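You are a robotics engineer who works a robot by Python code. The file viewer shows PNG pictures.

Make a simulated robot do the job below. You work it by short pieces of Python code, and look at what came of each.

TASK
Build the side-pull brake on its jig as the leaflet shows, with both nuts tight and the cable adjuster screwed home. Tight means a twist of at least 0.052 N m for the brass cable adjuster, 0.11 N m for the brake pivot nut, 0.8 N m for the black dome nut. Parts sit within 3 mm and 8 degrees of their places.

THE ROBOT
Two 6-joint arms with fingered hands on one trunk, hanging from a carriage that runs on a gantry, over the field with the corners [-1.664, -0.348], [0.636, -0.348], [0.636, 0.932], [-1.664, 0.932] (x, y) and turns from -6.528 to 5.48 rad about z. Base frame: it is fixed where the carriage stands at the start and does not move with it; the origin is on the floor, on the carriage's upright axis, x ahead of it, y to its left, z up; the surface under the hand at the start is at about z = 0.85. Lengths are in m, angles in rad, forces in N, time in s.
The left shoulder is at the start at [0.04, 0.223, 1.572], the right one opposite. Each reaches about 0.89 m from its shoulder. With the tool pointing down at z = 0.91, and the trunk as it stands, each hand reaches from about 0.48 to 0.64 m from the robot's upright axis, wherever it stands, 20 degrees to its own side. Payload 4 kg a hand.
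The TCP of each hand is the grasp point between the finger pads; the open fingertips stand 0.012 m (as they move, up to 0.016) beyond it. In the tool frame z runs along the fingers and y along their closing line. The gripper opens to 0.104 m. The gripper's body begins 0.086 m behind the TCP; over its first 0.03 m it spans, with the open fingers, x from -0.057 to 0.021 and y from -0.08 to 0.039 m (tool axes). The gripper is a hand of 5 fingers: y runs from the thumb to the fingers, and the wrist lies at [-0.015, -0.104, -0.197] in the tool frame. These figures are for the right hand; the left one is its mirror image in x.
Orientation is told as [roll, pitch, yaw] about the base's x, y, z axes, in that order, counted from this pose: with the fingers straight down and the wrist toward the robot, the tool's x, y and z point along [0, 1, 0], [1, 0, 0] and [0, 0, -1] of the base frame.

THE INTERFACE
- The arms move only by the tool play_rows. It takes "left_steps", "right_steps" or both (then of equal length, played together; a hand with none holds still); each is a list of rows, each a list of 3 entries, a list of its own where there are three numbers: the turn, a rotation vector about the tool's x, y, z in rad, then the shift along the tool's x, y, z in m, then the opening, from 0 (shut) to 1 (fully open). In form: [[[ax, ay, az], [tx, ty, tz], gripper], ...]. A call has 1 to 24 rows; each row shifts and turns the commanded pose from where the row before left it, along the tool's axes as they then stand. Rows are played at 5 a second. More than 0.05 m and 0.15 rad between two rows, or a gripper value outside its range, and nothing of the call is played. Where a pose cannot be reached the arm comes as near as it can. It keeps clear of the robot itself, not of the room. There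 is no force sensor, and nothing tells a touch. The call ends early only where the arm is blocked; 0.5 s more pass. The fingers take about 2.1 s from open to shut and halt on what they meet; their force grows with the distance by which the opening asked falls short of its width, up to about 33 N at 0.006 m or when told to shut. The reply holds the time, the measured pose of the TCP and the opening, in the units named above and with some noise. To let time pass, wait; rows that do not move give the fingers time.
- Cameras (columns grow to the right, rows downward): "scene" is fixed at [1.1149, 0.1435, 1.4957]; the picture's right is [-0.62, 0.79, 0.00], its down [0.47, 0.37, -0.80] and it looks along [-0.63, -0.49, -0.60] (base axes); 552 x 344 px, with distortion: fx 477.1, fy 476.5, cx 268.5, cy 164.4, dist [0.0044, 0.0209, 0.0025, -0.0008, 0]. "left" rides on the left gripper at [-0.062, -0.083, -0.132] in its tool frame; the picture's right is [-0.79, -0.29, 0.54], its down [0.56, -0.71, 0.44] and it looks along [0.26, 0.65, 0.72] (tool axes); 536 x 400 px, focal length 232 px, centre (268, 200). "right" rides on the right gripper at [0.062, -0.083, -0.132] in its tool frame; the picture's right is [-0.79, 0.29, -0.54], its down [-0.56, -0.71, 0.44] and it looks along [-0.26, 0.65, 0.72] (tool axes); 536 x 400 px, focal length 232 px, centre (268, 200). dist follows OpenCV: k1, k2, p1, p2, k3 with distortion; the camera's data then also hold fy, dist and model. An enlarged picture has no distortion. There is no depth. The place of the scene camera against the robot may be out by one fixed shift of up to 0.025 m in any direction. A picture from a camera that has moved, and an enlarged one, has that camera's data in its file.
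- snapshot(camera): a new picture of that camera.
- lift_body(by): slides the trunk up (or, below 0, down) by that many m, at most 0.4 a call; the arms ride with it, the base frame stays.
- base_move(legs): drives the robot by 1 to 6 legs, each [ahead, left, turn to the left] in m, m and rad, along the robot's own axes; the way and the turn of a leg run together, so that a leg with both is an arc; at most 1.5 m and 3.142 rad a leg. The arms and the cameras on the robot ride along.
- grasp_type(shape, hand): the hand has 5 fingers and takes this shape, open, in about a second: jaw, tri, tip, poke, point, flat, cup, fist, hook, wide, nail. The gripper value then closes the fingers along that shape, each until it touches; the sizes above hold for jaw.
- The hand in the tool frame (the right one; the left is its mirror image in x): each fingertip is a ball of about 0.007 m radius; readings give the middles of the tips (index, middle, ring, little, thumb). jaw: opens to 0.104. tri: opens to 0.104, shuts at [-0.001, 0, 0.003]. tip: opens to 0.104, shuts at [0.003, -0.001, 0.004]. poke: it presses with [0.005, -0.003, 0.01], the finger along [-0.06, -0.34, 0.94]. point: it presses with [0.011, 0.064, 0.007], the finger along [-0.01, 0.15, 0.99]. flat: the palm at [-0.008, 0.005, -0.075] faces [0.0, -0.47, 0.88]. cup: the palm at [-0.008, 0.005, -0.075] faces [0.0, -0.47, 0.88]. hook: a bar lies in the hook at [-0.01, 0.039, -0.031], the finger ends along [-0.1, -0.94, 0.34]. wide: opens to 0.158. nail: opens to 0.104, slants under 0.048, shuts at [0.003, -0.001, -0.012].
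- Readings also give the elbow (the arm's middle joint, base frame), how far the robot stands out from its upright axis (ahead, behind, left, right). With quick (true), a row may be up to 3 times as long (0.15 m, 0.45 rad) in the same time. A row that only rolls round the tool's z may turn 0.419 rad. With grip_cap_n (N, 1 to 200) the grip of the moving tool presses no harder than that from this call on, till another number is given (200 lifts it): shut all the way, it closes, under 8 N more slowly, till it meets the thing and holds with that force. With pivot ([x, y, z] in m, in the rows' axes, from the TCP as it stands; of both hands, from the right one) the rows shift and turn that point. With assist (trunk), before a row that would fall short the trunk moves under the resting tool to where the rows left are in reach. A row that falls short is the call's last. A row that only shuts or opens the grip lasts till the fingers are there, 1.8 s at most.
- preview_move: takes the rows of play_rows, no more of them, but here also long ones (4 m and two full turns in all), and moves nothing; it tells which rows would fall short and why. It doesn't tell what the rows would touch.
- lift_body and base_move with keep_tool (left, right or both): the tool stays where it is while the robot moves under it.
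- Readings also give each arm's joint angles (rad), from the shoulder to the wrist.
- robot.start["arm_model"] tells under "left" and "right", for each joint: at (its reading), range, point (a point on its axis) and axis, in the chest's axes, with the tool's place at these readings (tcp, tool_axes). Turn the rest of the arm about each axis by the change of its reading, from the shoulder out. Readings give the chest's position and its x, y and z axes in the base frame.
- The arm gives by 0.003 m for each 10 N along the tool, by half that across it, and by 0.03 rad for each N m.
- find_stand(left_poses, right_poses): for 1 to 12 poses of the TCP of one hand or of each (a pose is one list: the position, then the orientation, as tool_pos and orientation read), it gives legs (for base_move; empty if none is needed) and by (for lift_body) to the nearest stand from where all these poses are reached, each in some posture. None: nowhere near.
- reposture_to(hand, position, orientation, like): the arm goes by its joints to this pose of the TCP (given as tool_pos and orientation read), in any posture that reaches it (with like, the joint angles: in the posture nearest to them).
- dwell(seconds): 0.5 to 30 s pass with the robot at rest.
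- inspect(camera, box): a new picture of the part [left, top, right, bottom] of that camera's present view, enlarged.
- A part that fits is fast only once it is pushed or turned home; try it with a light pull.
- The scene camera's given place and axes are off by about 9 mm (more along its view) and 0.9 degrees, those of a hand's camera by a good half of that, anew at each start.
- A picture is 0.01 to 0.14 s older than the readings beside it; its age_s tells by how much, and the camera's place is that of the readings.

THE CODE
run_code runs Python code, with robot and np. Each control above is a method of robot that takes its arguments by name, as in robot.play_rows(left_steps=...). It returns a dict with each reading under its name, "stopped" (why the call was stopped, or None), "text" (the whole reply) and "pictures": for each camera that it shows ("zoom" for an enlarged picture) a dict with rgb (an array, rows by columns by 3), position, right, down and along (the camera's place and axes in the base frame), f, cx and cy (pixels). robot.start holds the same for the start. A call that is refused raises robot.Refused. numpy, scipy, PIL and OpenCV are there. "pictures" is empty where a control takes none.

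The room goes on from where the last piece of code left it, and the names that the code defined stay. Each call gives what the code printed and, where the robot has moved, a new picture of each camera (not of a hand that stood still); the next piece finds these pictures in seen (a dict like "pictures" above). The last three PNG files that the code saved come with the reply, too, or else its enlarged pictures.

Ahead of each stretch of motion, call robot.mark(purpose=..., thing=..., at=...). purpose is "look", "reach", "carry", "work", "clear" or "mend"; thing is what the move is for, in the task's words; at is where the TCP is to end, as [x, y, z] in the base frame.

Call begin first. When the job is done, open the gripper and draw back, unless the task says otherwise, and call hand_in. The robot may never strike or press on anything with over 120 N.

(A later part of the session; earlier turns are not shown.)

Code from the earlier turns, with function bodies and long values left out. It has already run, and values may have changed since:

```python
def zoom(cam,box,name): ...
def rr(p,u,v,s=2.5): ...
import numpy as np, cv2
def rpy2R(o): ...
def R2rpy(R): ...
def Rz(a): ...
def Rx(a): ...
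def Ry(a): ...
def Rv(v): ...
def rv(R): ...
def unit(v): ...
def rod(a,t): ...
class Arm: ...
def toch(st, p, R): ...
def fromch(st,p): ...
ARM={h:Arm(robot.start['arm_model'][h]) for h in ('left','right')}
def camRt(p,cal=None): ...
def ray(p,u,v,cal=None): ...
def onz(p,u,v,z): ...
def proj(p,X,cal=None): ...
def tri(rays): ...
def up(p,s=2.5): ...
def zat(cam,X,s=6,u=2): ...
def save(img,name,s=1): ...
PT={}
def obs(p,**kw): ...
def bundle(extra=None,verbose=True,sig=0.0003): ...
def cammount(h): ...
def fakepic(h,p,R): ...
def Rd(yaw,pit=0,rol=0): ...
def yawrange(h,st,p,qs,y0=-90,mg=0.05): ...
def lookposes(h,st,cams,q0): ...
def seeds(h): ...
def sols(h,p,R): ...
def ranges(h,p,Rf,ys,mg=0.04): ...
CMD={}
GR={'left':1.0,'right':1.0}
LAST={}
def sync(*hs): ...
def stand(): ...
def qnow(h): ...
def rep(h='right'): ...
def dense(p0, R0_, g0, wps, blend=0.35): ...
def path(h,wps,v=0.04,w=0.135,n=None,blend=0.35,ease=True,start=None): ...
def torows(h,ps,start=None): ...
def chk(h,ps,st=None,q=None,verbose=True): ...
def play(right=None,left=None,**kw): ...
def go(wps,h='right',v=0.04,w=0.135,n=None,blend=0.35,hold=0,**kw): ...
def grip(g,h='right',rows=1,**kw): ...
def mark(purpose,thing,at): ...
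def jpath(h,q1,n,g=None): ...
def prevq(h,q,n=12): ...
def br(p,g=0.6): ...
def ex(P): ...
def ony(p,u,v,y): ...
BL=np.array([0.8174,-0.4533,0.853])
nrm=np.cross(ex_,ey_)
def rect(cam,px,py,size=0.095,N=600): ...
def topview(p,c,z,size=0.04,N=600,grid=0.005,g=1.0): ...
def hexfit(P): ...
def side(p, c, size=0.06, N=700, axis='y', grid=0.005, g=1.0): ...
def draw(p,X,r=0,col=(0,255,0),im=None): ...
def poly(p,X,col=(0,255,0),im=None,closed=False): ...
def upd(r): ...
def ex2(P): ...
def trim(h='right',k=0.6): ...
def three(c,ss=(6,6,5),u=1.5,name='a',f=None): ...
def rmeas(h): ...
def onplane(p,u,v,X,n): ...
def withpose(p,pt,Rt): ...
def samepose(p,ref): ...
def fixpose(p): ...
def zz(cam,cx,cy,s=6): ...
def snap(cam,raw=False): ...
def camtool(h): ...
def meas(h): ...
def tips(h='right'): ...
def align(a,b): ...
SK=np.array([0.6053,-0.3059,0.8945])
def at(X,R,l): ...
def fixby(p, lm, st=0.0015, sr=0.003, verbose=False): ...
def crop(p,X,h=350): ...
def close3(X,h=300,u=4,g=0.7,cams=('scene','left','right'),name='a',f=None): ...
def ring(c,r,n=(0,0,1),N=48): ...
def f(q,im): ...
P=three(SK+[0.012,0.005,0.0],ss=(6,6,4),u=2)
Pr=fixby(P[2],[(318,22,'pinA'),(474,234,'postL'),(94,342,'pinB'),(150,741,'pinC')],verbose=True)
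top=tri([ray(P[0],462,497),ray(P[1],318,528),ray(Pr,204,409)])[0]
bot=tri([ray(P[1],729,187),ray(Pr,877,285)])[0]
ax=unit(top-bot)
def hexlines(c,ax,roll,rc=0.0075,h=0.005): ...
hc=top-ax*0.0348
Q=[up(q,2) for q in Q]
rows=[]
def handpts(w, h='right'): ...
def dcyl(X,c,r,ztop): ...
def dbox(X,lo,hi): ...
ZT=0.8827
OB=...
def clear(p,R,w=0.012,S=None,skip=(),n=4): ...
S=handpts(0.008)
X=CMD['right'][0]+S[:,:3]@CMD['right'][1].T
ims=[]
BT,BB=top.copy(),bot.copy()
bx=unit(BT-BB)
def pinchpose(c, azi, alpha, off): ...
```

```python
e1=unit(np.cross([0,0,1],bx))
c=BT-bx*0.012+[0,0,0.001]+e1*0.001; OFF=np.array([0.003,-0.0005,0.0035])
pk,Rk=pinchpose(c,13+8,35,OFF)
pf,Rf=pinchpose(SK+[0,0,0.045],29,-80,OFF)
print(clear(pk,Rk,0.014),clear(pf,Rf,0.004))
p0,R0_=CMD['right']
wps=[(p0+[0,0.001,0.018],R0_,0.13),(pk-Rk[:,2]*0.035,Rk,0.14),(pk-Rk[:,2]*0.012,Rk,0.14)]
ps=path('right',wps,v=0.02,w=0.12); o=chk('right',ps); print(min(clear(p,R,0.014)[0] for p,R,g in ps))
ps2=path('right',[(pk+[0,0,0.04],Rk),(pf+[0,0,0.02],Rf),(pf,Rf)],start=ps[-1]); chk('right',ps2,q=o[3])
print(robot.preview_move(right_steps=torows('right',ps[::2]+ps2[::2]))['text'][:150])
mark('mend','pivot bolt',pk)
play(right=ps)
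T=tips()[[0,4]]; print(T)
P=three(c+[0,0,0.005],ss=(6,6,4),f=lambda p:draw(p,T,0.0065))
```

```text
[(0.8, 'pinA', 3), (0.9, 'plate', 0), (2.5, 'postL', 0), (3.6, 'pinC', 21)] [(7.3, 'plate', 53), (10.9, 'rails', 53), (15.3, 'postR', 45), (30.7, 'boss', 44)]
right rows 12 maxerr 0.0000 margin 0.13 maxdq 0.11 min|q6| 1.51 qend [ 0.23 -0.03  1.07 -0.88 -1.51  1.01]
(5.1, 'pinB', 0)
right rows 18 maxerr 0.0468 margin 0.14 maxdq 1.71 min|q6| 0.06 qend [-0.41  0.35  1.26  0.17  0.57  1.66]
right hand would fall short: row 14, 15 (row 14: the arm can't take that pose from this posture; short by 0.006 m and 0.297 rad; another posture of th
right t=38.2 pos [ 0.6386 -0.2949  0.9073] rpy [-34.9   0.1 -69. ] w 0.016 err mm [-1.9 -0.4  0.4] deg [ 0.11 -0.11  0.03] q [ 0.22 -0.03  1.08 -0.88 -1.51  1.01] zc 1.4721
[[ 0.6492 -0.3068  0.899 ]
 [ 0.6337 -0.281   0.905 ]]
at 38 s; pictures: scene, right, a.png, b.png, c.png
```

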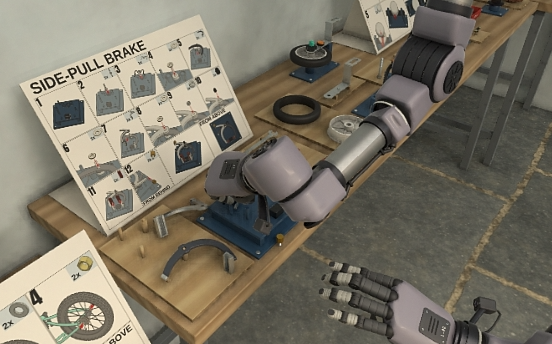

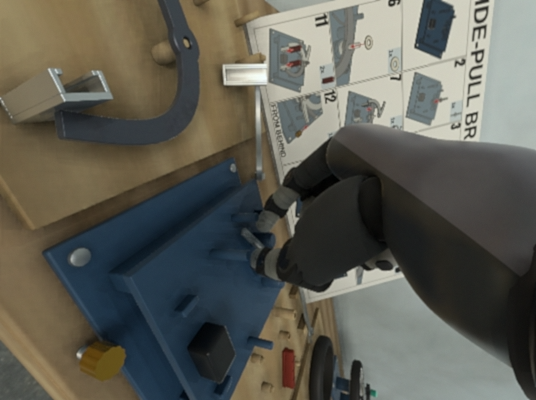

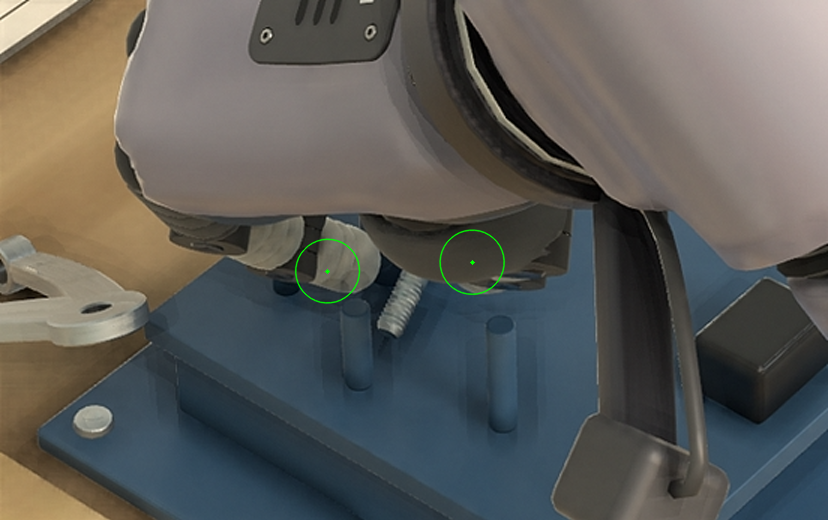

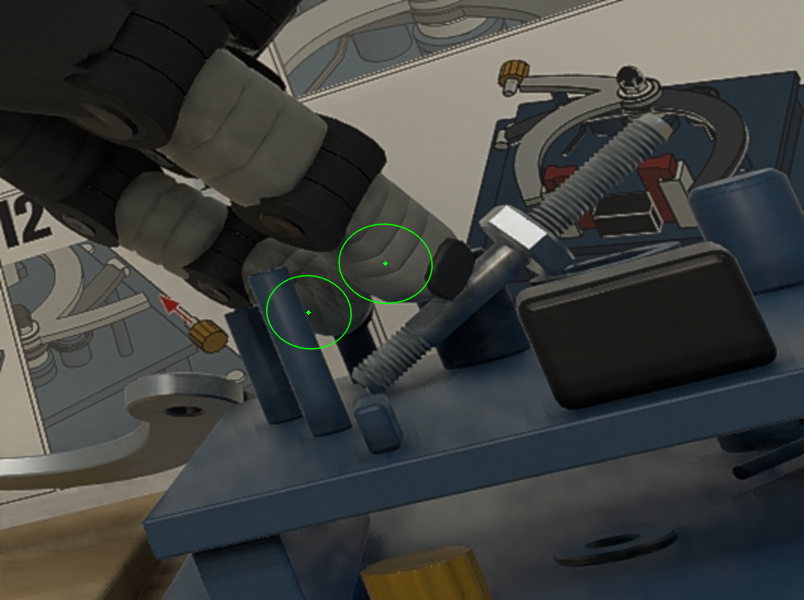

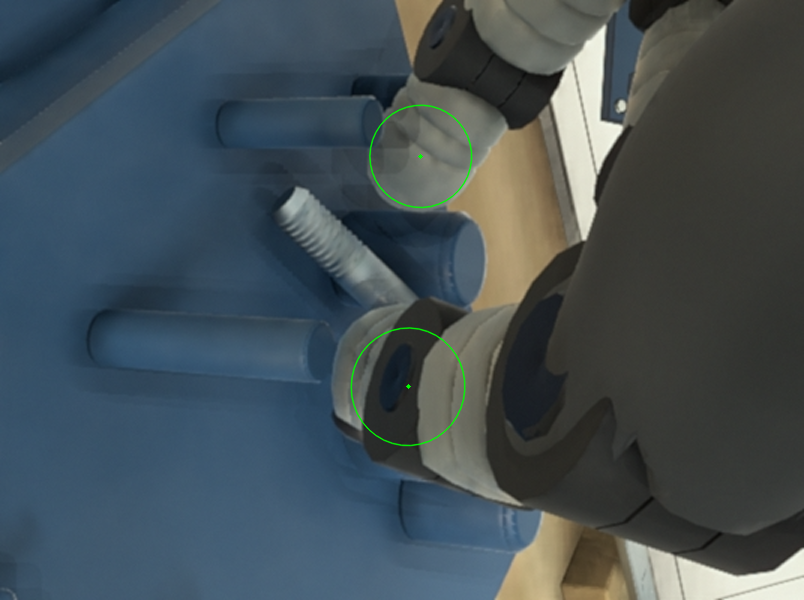

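```python
st=stand()
def trypath(wps,start,q,st=None,w=0.1):
    ps=path('right',wps,start=start,w=w); e,m,dq,qe,Q=chk('right',ps,st=st,q=q,verbose=False)
    return round(e,4),round(m,2),round(dq,2),np.abs(Q[:,4]).min().round(2),qe.round(2)
qk=qnow('right')
for azi in (89,59,29,-1,-31,-61):
    pf,Rf=pinchpose(SK+[0,0,0.051],azi,-80,OFF)
    print(azi,[s.round(2) for s in sols('right',*toch(st,pf,Rf))],clear(pf-[0,0,0.01],Rf,0.004,n=2))
    print('   ',trypath([(pk+[0,0,0.04],Rk),(pf+[0,0,0.02],Rf),(pf,Rf)],(pk,Rk,0),qk))
```

```text
89 [] [(-45.7, 'leaflet', 65), (12.1, 'plate', 51)]
    (np.float64(0.0642), np.float64(0.15), np.float64(0.48), np.float64(0.81), array([ 0.39,  0.62,  0.32,  2.08, -1.74, -0.72]))
59 [array([-0.15,  0.69,  0.92,  2.68, -1.04, -0.74]), array([-0.12,  0.5 ,  0.68, -0.52,  1.17,  2.17])] [(10.3, 'plate', 54), (16.6, 'rails', 54)]
    (np.float64(0.0), np.float64(0.15), np.float64(0.6), np.float64(0.28), array([-0.15,  0.69,  0.92,  2.68, -1.04, -0.74]))
29 [array([-0.42,  0.36,  1.3 ,  0.19,  0.54,  1.65])] [(3.4, 'plate', 53), (7.2, 'rails', 53)]
    (np.float64(0.0483), np.float64(0.15), np.float64(0.61), np.float64(0.04), array([-0.42,  0.36,  1.3 ,  0.19,  0.54,  1.65]))
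-1 [array([-0.47,  0.24,  1.66,  1.44,  0.58,  0.39]), array([-0.43,  0.32,  1.25, -2.11, -0.69, -2.13])] [(1.1, 'plate', 51), (3.9, 'rails', 51)]
    (np.float64(0.3483), np.float64(0.0), np.float64(0.31), np.float64(0.51), array([-0.48,  0.38,  1.29, -2.06, -0.68,  3.  ]))
-31 [array([-0.28,  0.04,  1.17, -1.77, -1.06, -2.54]), array([-0.31,  0.02,  1.61,  1.59,  1.03,  0.13])] [(-0.0, 'pinD', 54), (1.5, 'plate', 51)]
    (np.float64(0.2238), np.float64(0.0), np.float64(0.17), np.float64(0.94), array([-0.3 ,  0.06,  1.19, -1.75, -1.06,  3.  ]))
-61 [array([ 0.03, -0.09,  0.87, -1.53, -1.54, -2.57]), array([-0.01, -0.08,  1.33,  1.63,  1.55,  0.15])] [(-5.7, 'pinD', 53), (1.1, 'plate', 51)]
    (np.float64(0.2113), np.float64(0.0), np.float64(0.13), np.float64(1.33), array([-0.  , -0.09,  0.91, -1.53, -1.54,  3.  ]))
at 38 s; pictures: none, as the robot has not moved
```

```python
pk2=pk+[0.002,0.0005,0]
mark('mend','pivot bolt',pk2)
go([(pk2,Rk,0.12)],v=0.005)
r=grip(0,grip_cap_n=12); print(r['right_fingertips'])
P=three(c+[-0.01,0,0.005],ss=(6,6,4))
```

```text
right t=39.4 pos [ 0.6359 -0.2975  0.8982] rpy [-34.8  -0.  -69.1] w 0.0111 err mm [-0.1 -1.   1.2] deg [ 0.04 -0.15 -0.08] q [ 0.22 -0.03  1.05 -0.88 -1.49  1.03] zc 1.4722
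right t=40.3 pos [ 0.6366 -0.2987  0.8983] rpy [-34.8  -0.1 -69.1] w 0.0002 err mm [ 0.5 -2.2  1.3] deg [-0.   -0.21 -0.12] q [ 0.22 -0.03  1.05 -0.88 -1.48  1.03] zc 1.4721
[[0.0059, 0.0044, 0.0043], [-0.0101, -0.003, -0.0477], [-0.0262, -0.0067, -0.0566], [-0.0418, -0.0091, -0.0628], [0.0007, -0.0059, 0.0028]]
at 40 s; pictures: scene, right, a.png, b.png, c.png
```

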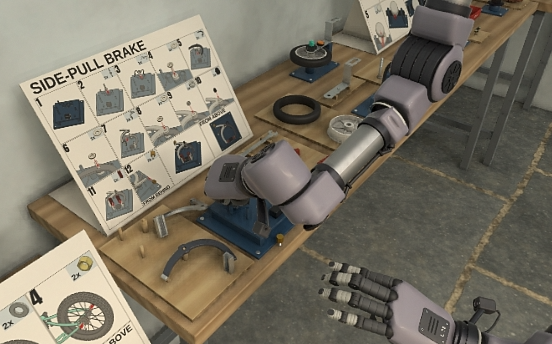

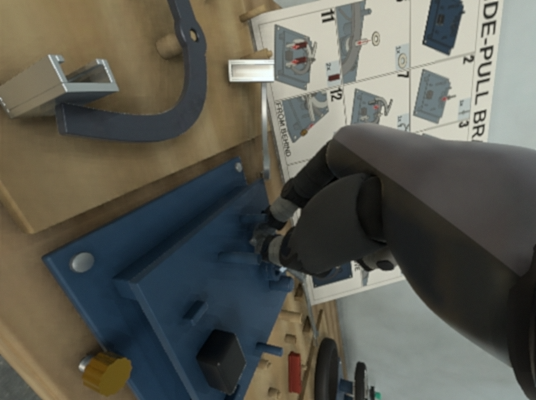

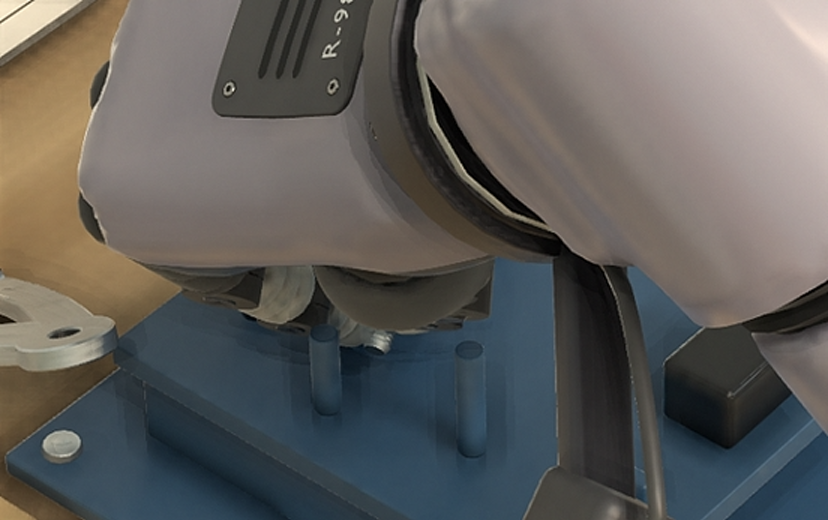

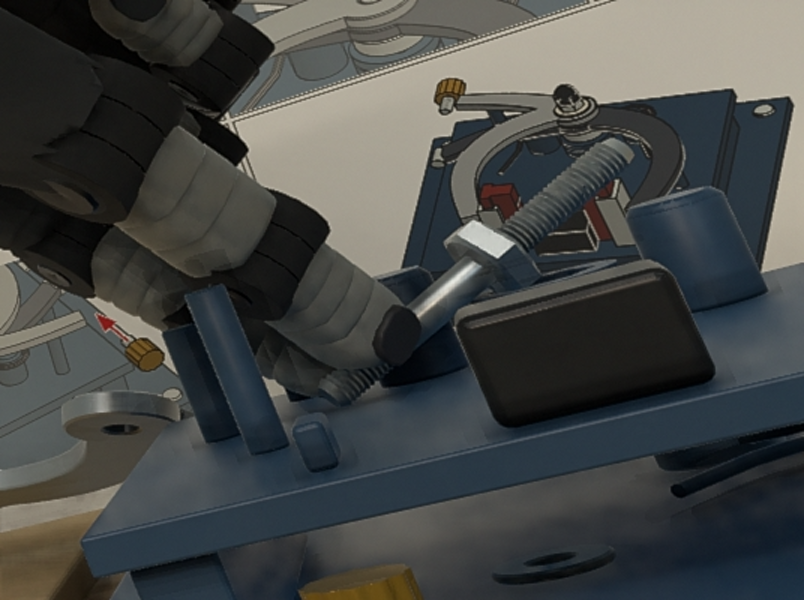

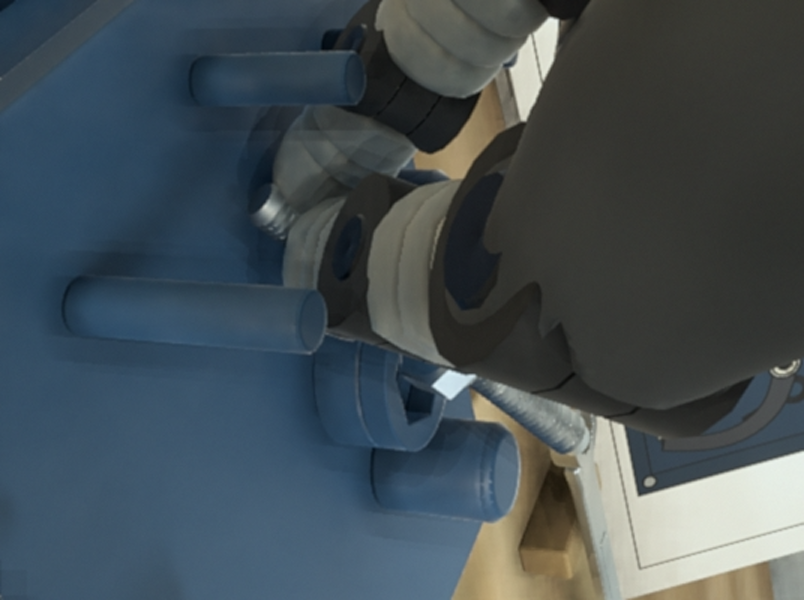

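```python
Pr=fixby(P[2],[(355,77,'pinB'),(312,321,'pinC'),(505,473,'postR')],verbose=True)
top,e=tri([ray(P[0],383,346),ray(P[1],330,389),ray(Pr,261,202)]); print(top,e)
bot,e=tri([ray(P[1],626,149),ray(Pr,588,443)]); print(bot,e,np.linalg.norm(top-bot))
ax=unit(top-bot); T=tips()[[0,4]]; print(T)
pm,Rm=meas('right'); Tm=pm+np.array(LAST['right_fingertips'])[[0,4]]@Rm.T; print(Tm)
e1=unit(np.cross([0,0,1],ax)); e2=np.cross(ax,e1)
for t in list(T)+list(Tm): print(((t-top)@np.c_[ax,e1,e2]*1000).round(1))
Q=close3(c,f=lambda q,im:draw(q,Tm,0.007,im=im),cams=('left','right'),h=400)
```

```text
fix [-0.0014  0.0019 -0.0002 -0.0006  0.      0.0017] [-0.   0.  -0.1 -0.   0.2  0. ]
[ 0.6394 -0.2924  0.8864] [0.0001 0.0005 0.0006]
[ 0.5861 -0.3161  0.9111] [0.0009 0.0009] 0.06331138816203097
[[ 0.6399 -0.2997  0.8901]
 [ 0.633  -0.2913  0.8943]]
[[ 0.6404 -0.302   0.8914]
 [ 0.6335 -0.2936  0.8956]]
[-3.8 -6.9  2.4]
[-8.1  3.6  5.2]
[-4.7 -9.1  3.5]
[-9.   1.4  6.2]
at 40 s; pictures: a.png
```

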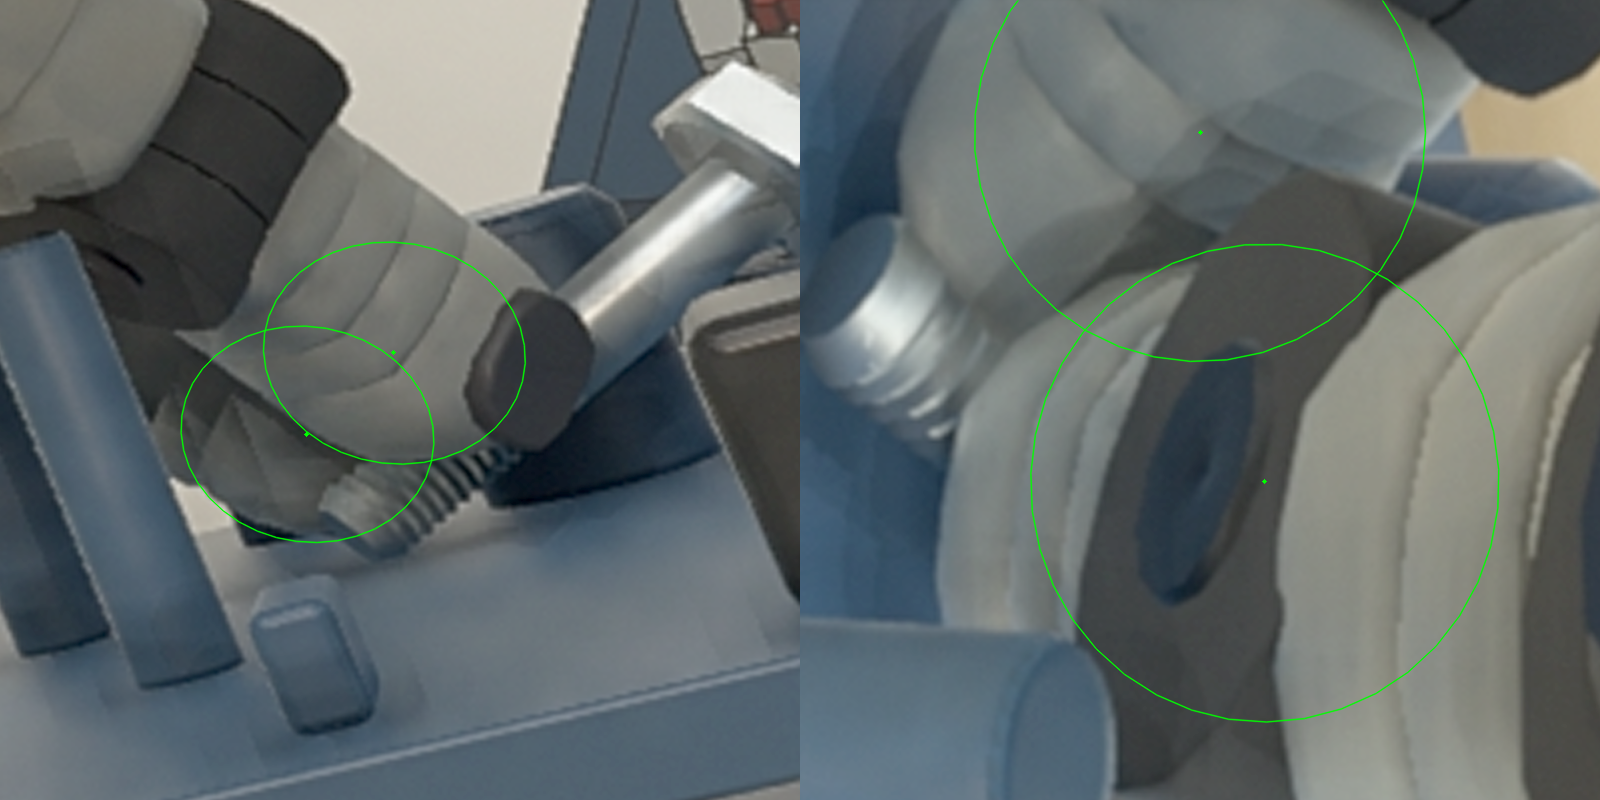

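```python
p0,R=CMD['right']
go([(p0+[0,0,0.006],R)],v=0.003); print(LAST['right_fingertips'])
Q=close3(c+[-0.005,0,0.003],cams=('left','right'),h=400,u=3)
```

```text
right t=41.2 pos [ 0.6346 -0.2963  0.9024] rpy [-34.8   0.1 -69.1] w 0.0002 err mm [-1.5  0.1 -0.6] deg [ 0.19 -0.14 -0.07] q [ 0.22 -0.03  1.08 -0.87 -1.5   1.02] zc 1.4721
[[0.005, 0.0011, 0.0035], [-0.0097, -0.0032, -0.055], [-0.0265, -0.0063, -0.0619], [-0.042, -0.0079, -0.0673], [-0.0006, -0.0041, 0.002]]
at 41 s; pictures: scene, right, a.png
```

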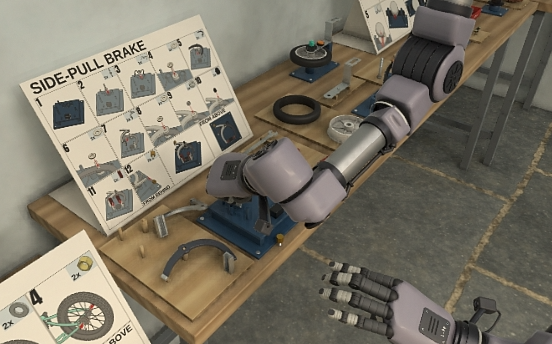

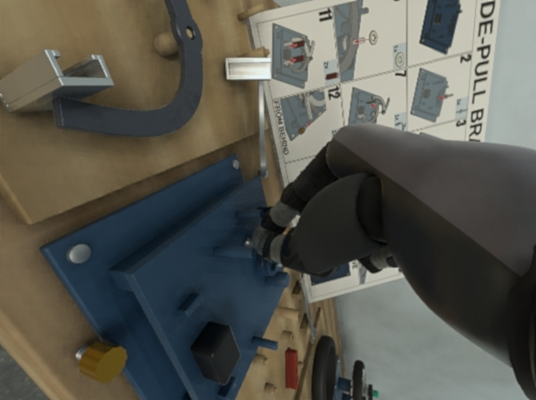

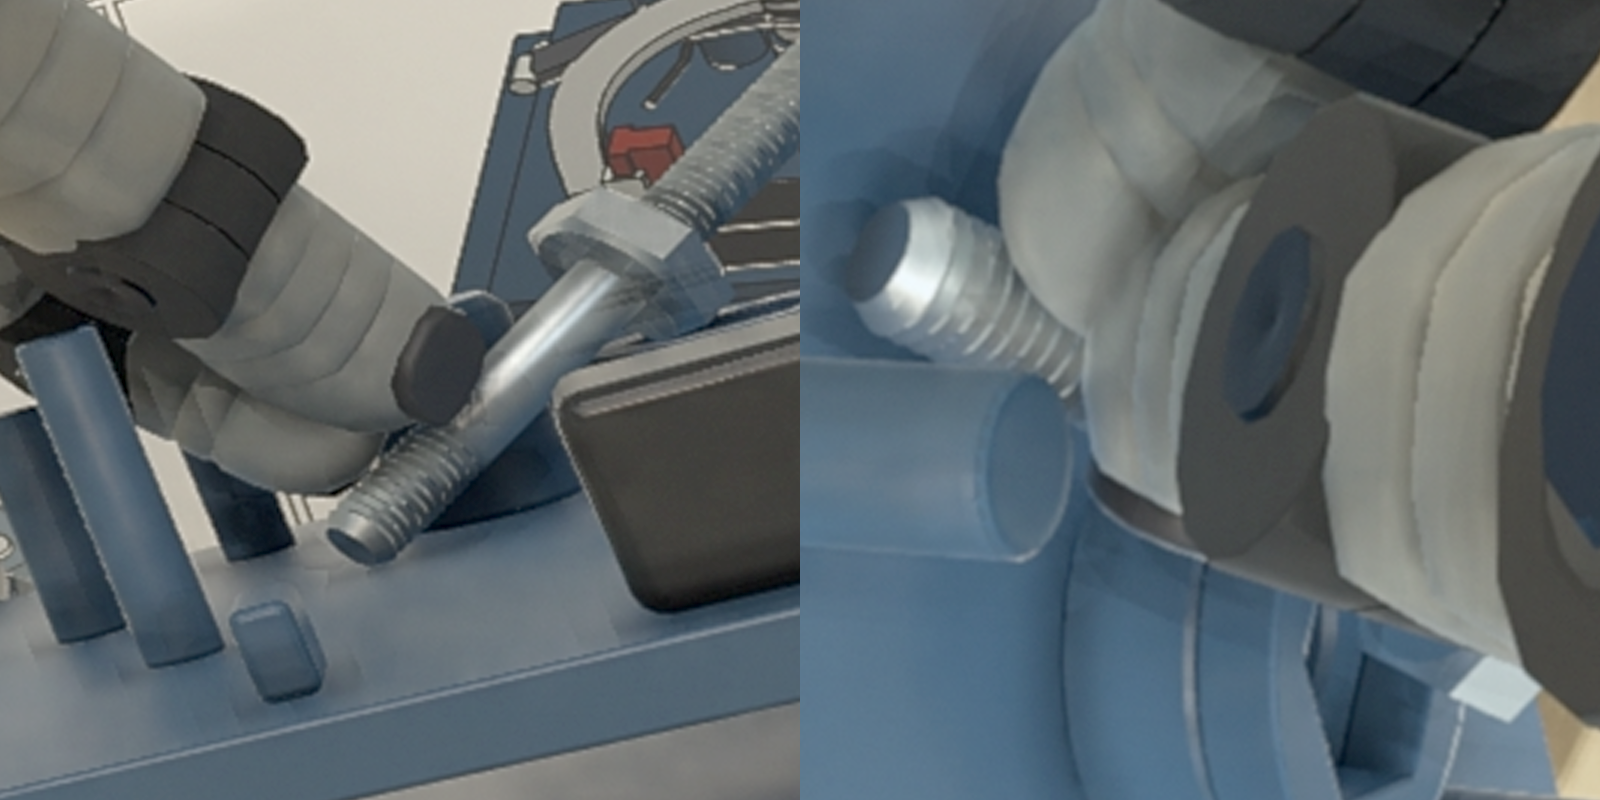

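```python
p0,R=CMD['right']
R=pinchpose(c,22,27,OFF)[1]
mark('mend','pivot bolt',p0+[0,0.004,0.03])
go([(p0+[0,0.004,0.03],R,0.05)],v=0.015)
r=upd(robot.grasp_type(shape='nail',hand='right')); GR['right']=1.0; print(r['right_fingertips'])
r=grip(0.16); print(r['right_fingertips'])
P=three(c+[-0.012,0,0.015],ss=(6,5,3),u=2)
```

```text
right t=42.6 pos [ 0.6356 -0.2928  0.9322] rpy [-27.    0.3 -68. ] w 0.0046 err mm [-0.4 -0.3 -0.8] deg [0.26 0.08 0.03] q [ 0.13 -0.02  1.34 -0.8  -1.51  0.95] zc 1.4721
[[0.0116, 0.055, 0.0038], [-0.0107, -0.0042, -0.0474], [-0.0261, -0.0074, -0.055], [-0.0418, -0.0093, -0.0628], [-0.0003, -0.0579, 0.0024]]
right t=46.3 pos [ 0.6356 -0.2929  0.9327] rpy [-27.    0.3 -68.1] w 0.0164 err mm [-0.5 -0.4 -0.3] deg [ 0.24  0.12 -0.05] q [ 0.13 -0.02  1.34 -0.8  -1.51  0.95] zc 1.4721
[[0.0075, 0.0121, -0.0126], [-0.0094, -0.0039, -0.0478], [-0.0261, -0.0074, -0.0561], [-0.0417, -0.0099, -0.0626], [0.0014, -0.0161, -0.0136]]
at 46 s; pictures: scene, right, a.png, b.png, c.png
```

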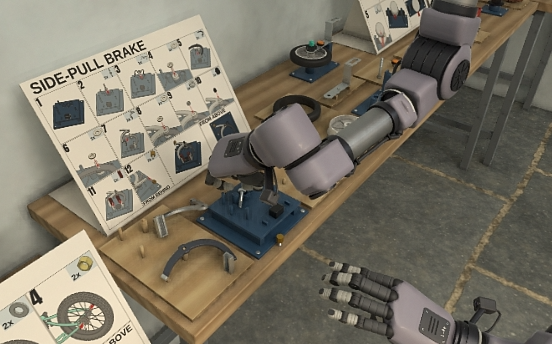

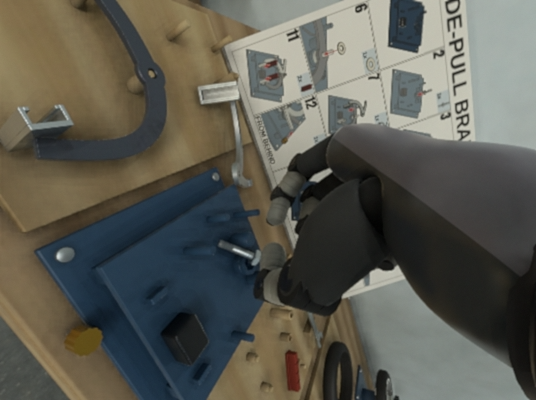

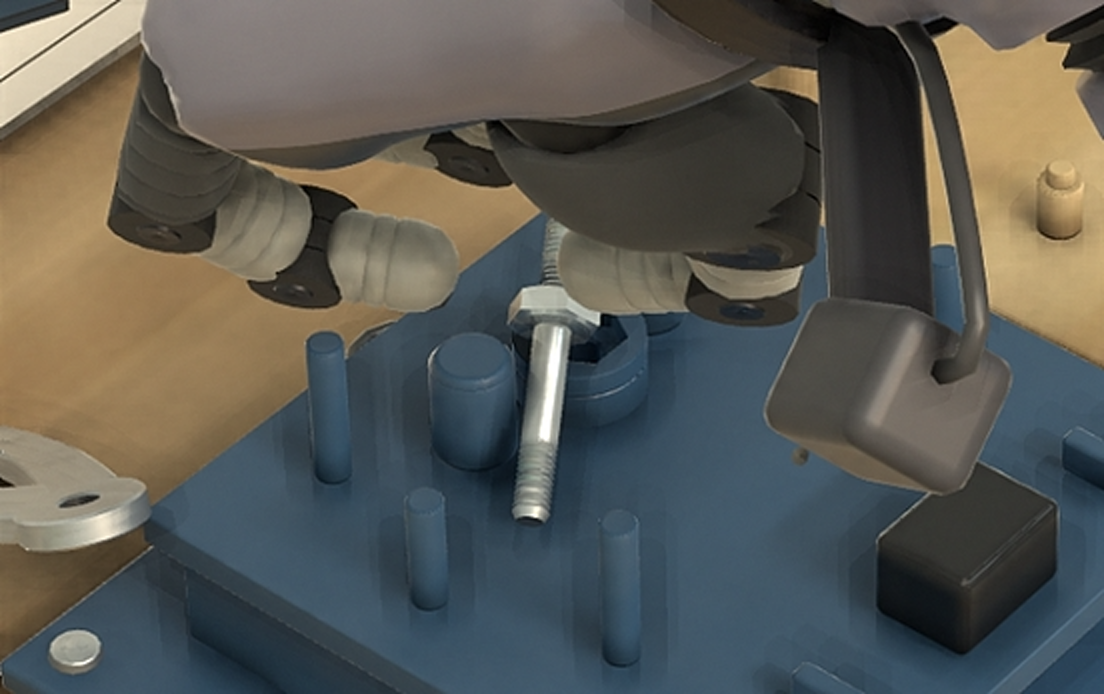

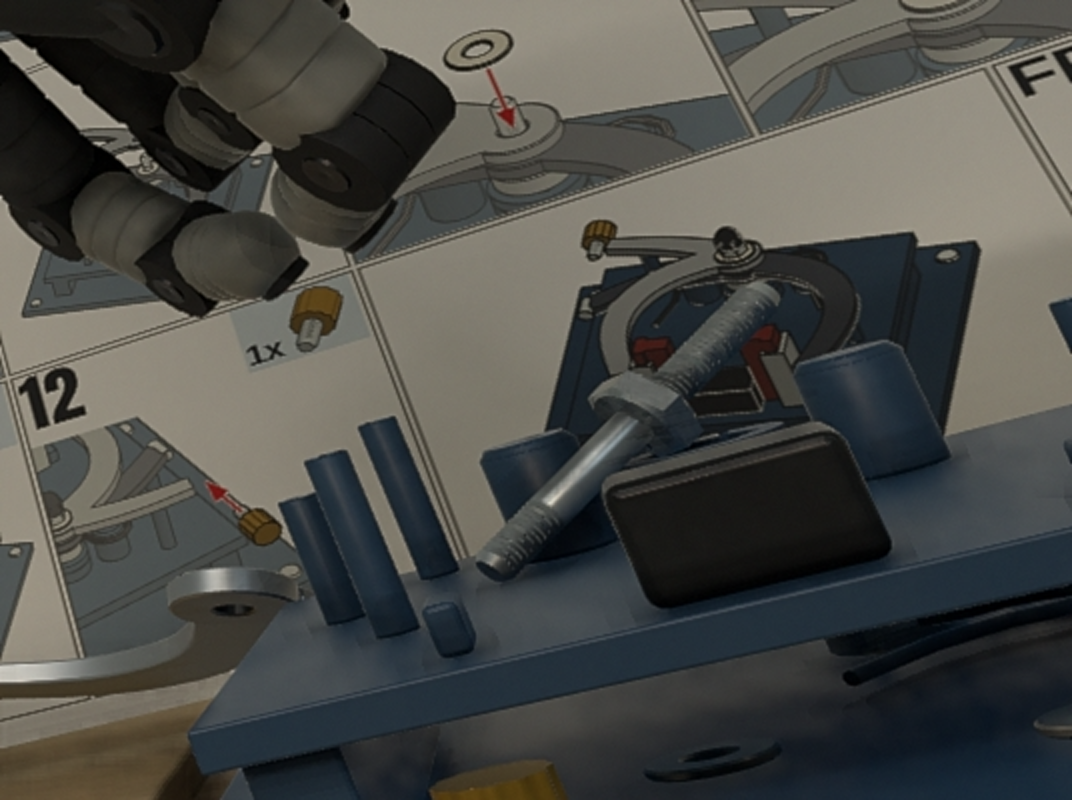

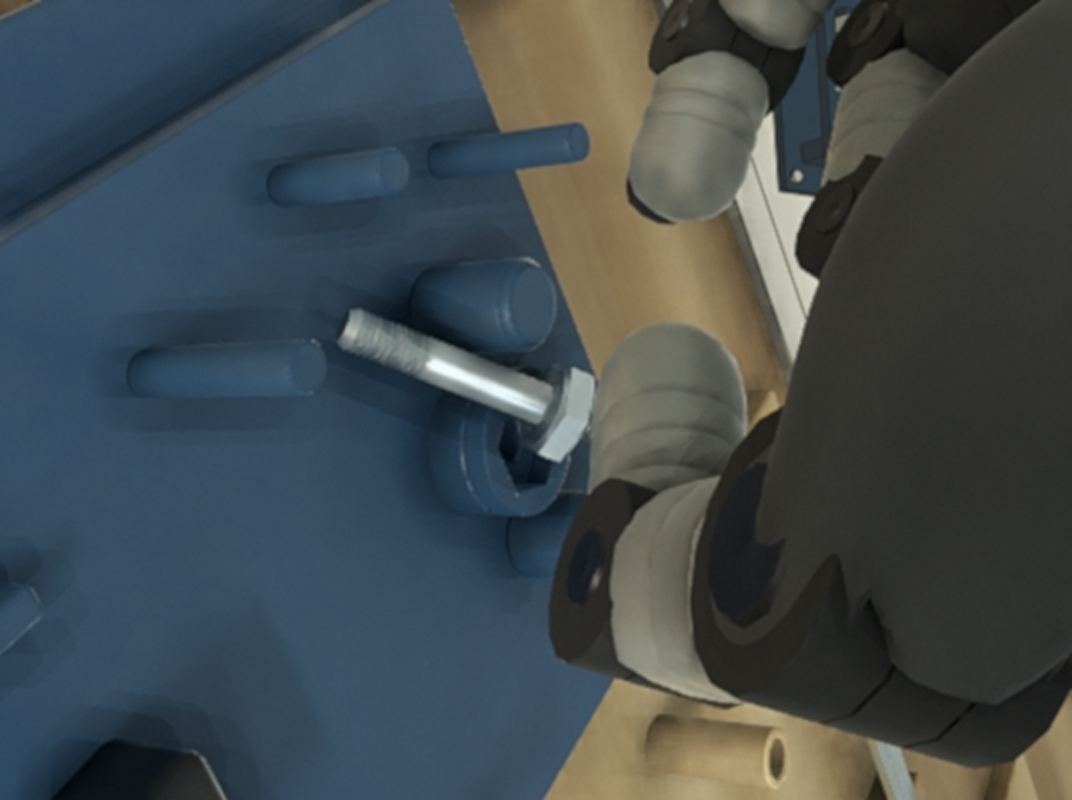

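```python
Pr=fixby(P[2],[(400,170,'pinB'),(309,366,'pinC'),(533,305,'postL'),(580,142,'pinA')],verbose=True)
top,e=tri([ray(P[0],531,517),ray(P[1],490,570),ray(Pr,345,326)]); print(top,e)
from scipy.optimize import brentq
o,d=ray(P[1],771,291); ts=np.linspace(0.40,0.47,701); L=np.linalg.norm(o+ts[:,None]*d-top,axis=1); i=np.where(np.diff(np.sign(L-0.063)))[0]; print([o+ts[k]*d for k in i])
bot=o+ts[i[-1]]*d; ax=unit(top-bot); print(ax,np.degrees(np.arctan2(ax[1],ax[0])),np.degrees(np.arcsin(ax[2])))
hc=top-ax*0.0348; print(hc)
Q=[crop(zat(c_,hc,6,4),hc,260) for c_ in ('scene','left')]; z=zat('right',hc,6,3); z=samepose(z,Pr); Q.append(crop(z,hc,260))
rows=[]
for roll in (0,15):
    ims=[]
    for q in Q:
        im=br(q,0.8).copy()
        for L in hexlines(hc,ax,roll): poly(q,L,im=im)
        ims.append(im)
    rows.append(np.hstack(ims))
save(np.vstack(rows),'a')
```

```text
fix [-0.0008  0.0024 -0.0006 -0.0016  0.0024  0.001 ] [-0.7  0.2 -0.   0.   0.4 -0.1  0.3 -0. ]
[ 0.6363 -0.2893  0.8858] [0.0002 0.0001 0.0001]
[array([ 0.5887, -0.3209,  0.9124])]
[ 0.7551  0.5019 -0.4219] 33.61237243510403 -24.953072270832838
[ 0.61   -0.3068  0.9005]
at 46 s; pictures: a.png
```

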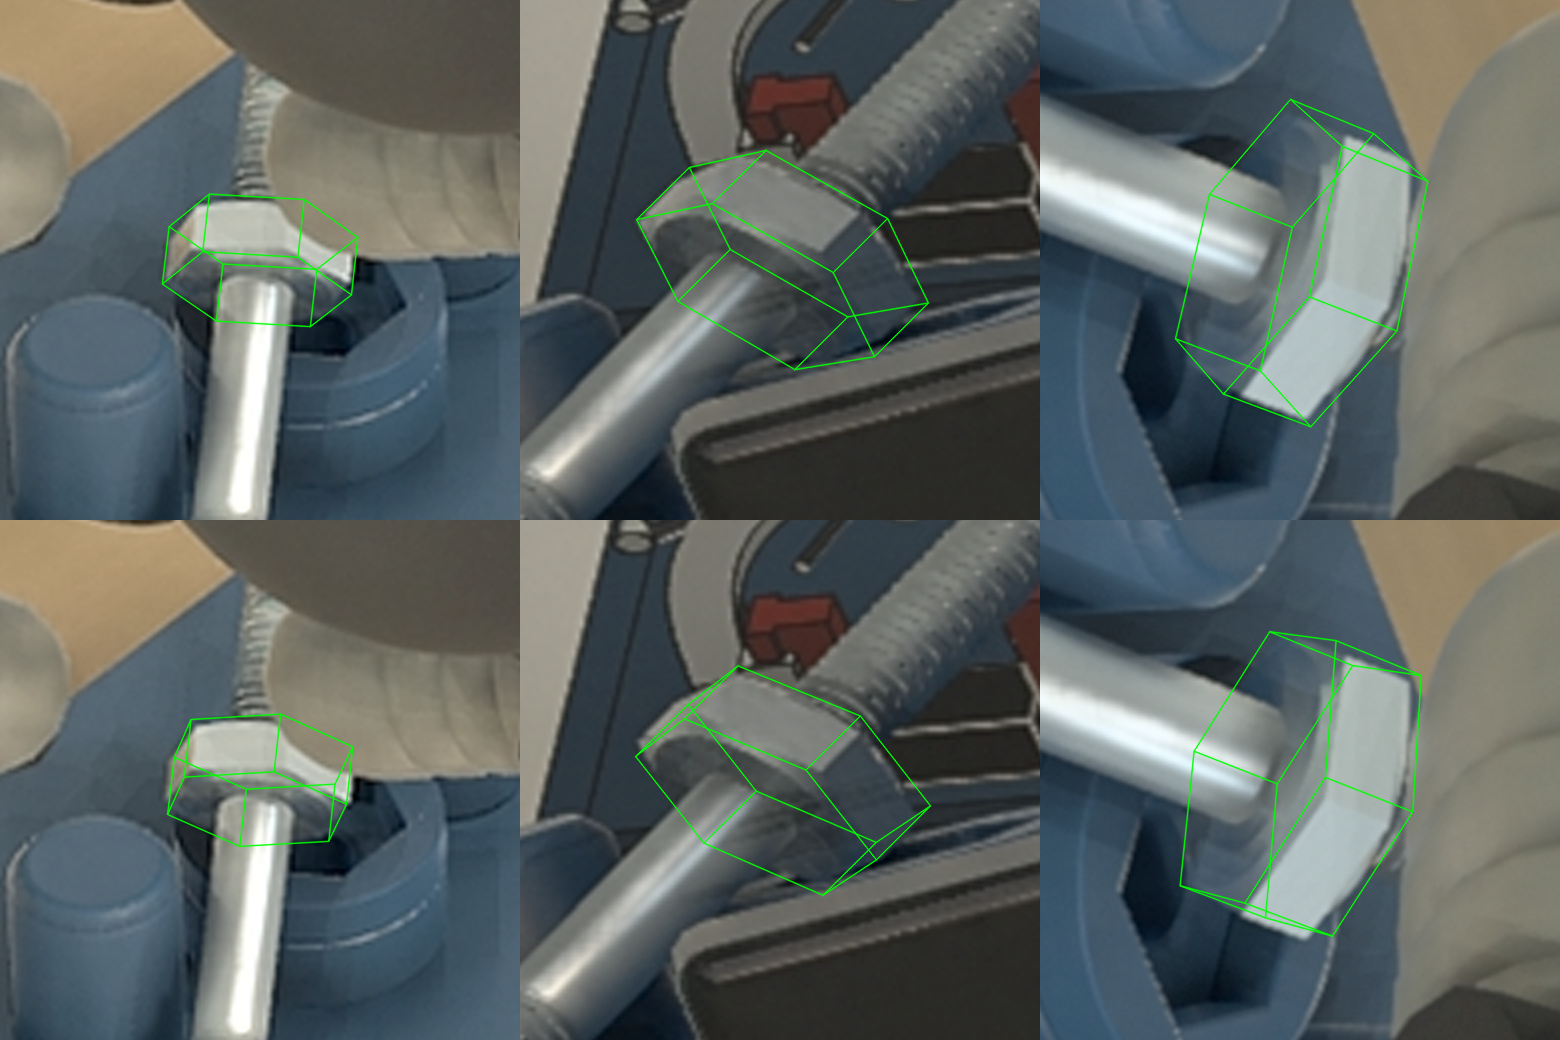

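```python
hc=np.array([0.6100,-0.3068,0.9010]); bx=ax.copy(); e1=unit(np.cross([0,0,1],bx)); e2=np.cross(bx,e1)
ti=np.array([0.0063,0.0105,0.004]); tt=np.array([0.0,-0.0125,0.003]); lt=unit(ti-tt); mid=(ti+tt)/2
def hexpose(hc,tilt,gam,shift=np.zeros(3)):
    n=-np.cos(np.radians(tilt))*e1-np.sin(np.radians(tilt))*e2   # thumb->index
    b=-bx
    bt=np.array([-np.cos(np.radians(gam)),0,np.sin(np.radians(gam))]); bt=unit(bt-lt*(bt@lt))
    R=np.c_[n,b,np.cross(n,b)]@np.c_[lt,bt,np.cross(lt,bt)].T
    return hc+shift-R@mid,R
st=stand()
for gam in (-10,5,20,30):
    for tilt in (8,15,22,30):
        p,R=hexpose(hc,tilt,gam)
        q,e=ARM['right'].ik(*toch(st,p,R),qnow('right'))
        print(gam,tilt,np.degrees(R2rpy(R)).round(),clear(p,R,0.010,n=3),clear(p,R,0.017,n=2),round(e,3),q[1].round(2))
```

```text
-10 8 [-16.   1. -74.] [(-0.6, 'postL', 1), (0.3, 'boss', 15), (9.0, 'postR', 15)] [(0.6, 'boss', 15), (0.9, 'postL', 0)] 0.0 0.06
-10 15 [-18.   7. -77.] [(-0.3, 'boss', 0), (0.0, 'postL', 0), (9.0, 'plate', 0)] [(1.5, 'postL', 0), (2.2, 'boss', 15)] 0.0 0.09
-10 22 [-21.  13. -80.] [(-1.4, 'boss', 0), (0.6, 'postL', 0), (7.7, 'plate', 0)] [(1.3, 'boss', 0), (2.1, 'postL', 0)] 0.0 0.12
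-10 30 [-24.  19. -85.] [(-2.7, 'boss', 0), (1.3, 'postL', 0), (6.2, 'plate', 0)] [(0.2, 'boss', 0), (2.8, 'postL', 0)] 0.0 0.16
5 8 [-31.  -3. -72.] [(-1.6, 'postL', 1), (0.3, 'boss', 15), (5.0, 'pinA', 6)] [(0.4, 'boss', 15), (0.4, 'postL', 1)] 0.0 -0.0
5 15 [-33.   3. -75.] [(-0.9, 'postL', 1), (-0.3, 'boss', 0), (3.9, 'pinA', 7)] [(1.2, 'postL', 1), (2.0, 'boss', 15)] 0.0 0.03
5 22 [-35.   9. -78.] [(-1.4, 'boss', 0), (-0.2, 'postL', 1), (3.9, 'pinA', 7)] [(1.4, 'boss', 0), (1.9, 'postL', 1)] 0.0 0.05
5 30 [-38.  16. -82.] [(-2.7, 'boss', 0), (0.6, 'postL', 1), (5.7, 'pinA', 8)] [(0.3, 'boss', 0), (2.6, 'postL', 1)] 0.0 0.09
20 8 [-46.  -5. -69.] [(-2.5, 'postL', 1), (-0.8, 'pinA', 7), (0.3, 'boss', 15)] [(-0.9, 'pinA', 6), (-0.5, 'postL', 1)] 0.0 -0.04
20 15 [-48.   1. -72.] [(-3.0, 'pinA', 7), (-2.1, 'postL', 2), (-0.2, 'boss', 0)] [(-2.6, 'pinA', 7), (0.3, 'postL', 1)] 0.0 -0.02
20 22 [-50.   7. -75.] [(-2.9, 'pinA', 8), (-1.4, 'boss', 0), (-1.4, 'postL', 2)] [(-1.4, 'pinA', 7), (1.0, 'postL', 1)] 0.0 0.01
20 30 [-52.  14. -78.] [(-2.7, 'boss', 0), (-0.6, 'pinA', 8), (-0.6, 'postL', 2)] [(0.3, 'boss', 0), (1.2, 'pinA', 7)] 0.0 0.03
30 8 [-56.  -7. -66.] [(-4.6, 'pinA', 7), (-3.4, 'postL', 2), (0.3, 'boss', 15)] [(-4.4, 'pinA', 7), (-1.0, 'postL', 1)] 0.0 -0.05
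30 15 [-57.  -1. -69.] [(-7.5, 'pinA', 7), (-3.1, 'postL', 2), (-0.2, 'boss', 0)] [(-7.0, 'pinA', 7), (-0.4, 'postL', 2)] 0.0 -0.03
30 22 [-59.   6. -72.] [(-6.4, 'pinA', 8), (-2.2, 'postL', 2), (-1.4, 'boss', 0)] [(-4.6, 'pinA', 7), (0.3, 'postL', 2)] 0.0 -0.02
30 30 [-61.  12. -76.] [(-3.8, 'pinA', 8), (-2.7, 'boss', 0), (-1.5, 'postL', 2)] [(-2.2, 'pinA', 7), (0.4, 'boss', 0)] 0.0 0.01
at 46 s; pictures: none, as the robot has not moved
```

```python
pk,Rk=hexpose(hc,17,5)
mark('mend','pivot bolt',pk)
r=upd(robot.grasp_type(shape='tip',hand='right')); GR['right']=1.0
bias=np.array([0.0008,0.0003,0.0003])
ps=path('right',[(pk-Rk[:,2]*0.028+bias,Rk,0.21)],n=8)+path('right',[(pk+bias,Rk,0.2)],v=0.008,start=(pk-Rk[:,2]*0.028+bias,Rk,0.21))
chk('right',ps); play(right=ps+[ps[-1]])
print(LAST['right_fingertips'])
P=three(hc,ss=(6,6,5),u=2)
```

```text
right rows 13 maxerr 0.0000 margin 0.16 maxdq 0.02 min|q6| 1.52 qend [ 0.2   0.03  1.16 -0.71 -1.6   1.  ]
right t=50.4 pos [ 0.6099 -0.3087  0.9054] rpy [-33.4   5.3 -75.6] w 0.0201 err mm [-0.6 -0.7 -0.4] deg [ 0.26 -0.14 -0.12] q [ 0.19  0.03  1.17 -0.7  -1.6   1.  ] zc 1.4721
[[0.0068, 0.0167, 0.0052], [-0.0099, -0.0035, -0.0467], [-0.0259, -0.0064, -0.0547], [-0.0417, -0.0099, -0.0626], [0.0002, -0.0188, 0.0034]]
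at 50 s; pictures: scene, right, a.png, b.png, c.png
```

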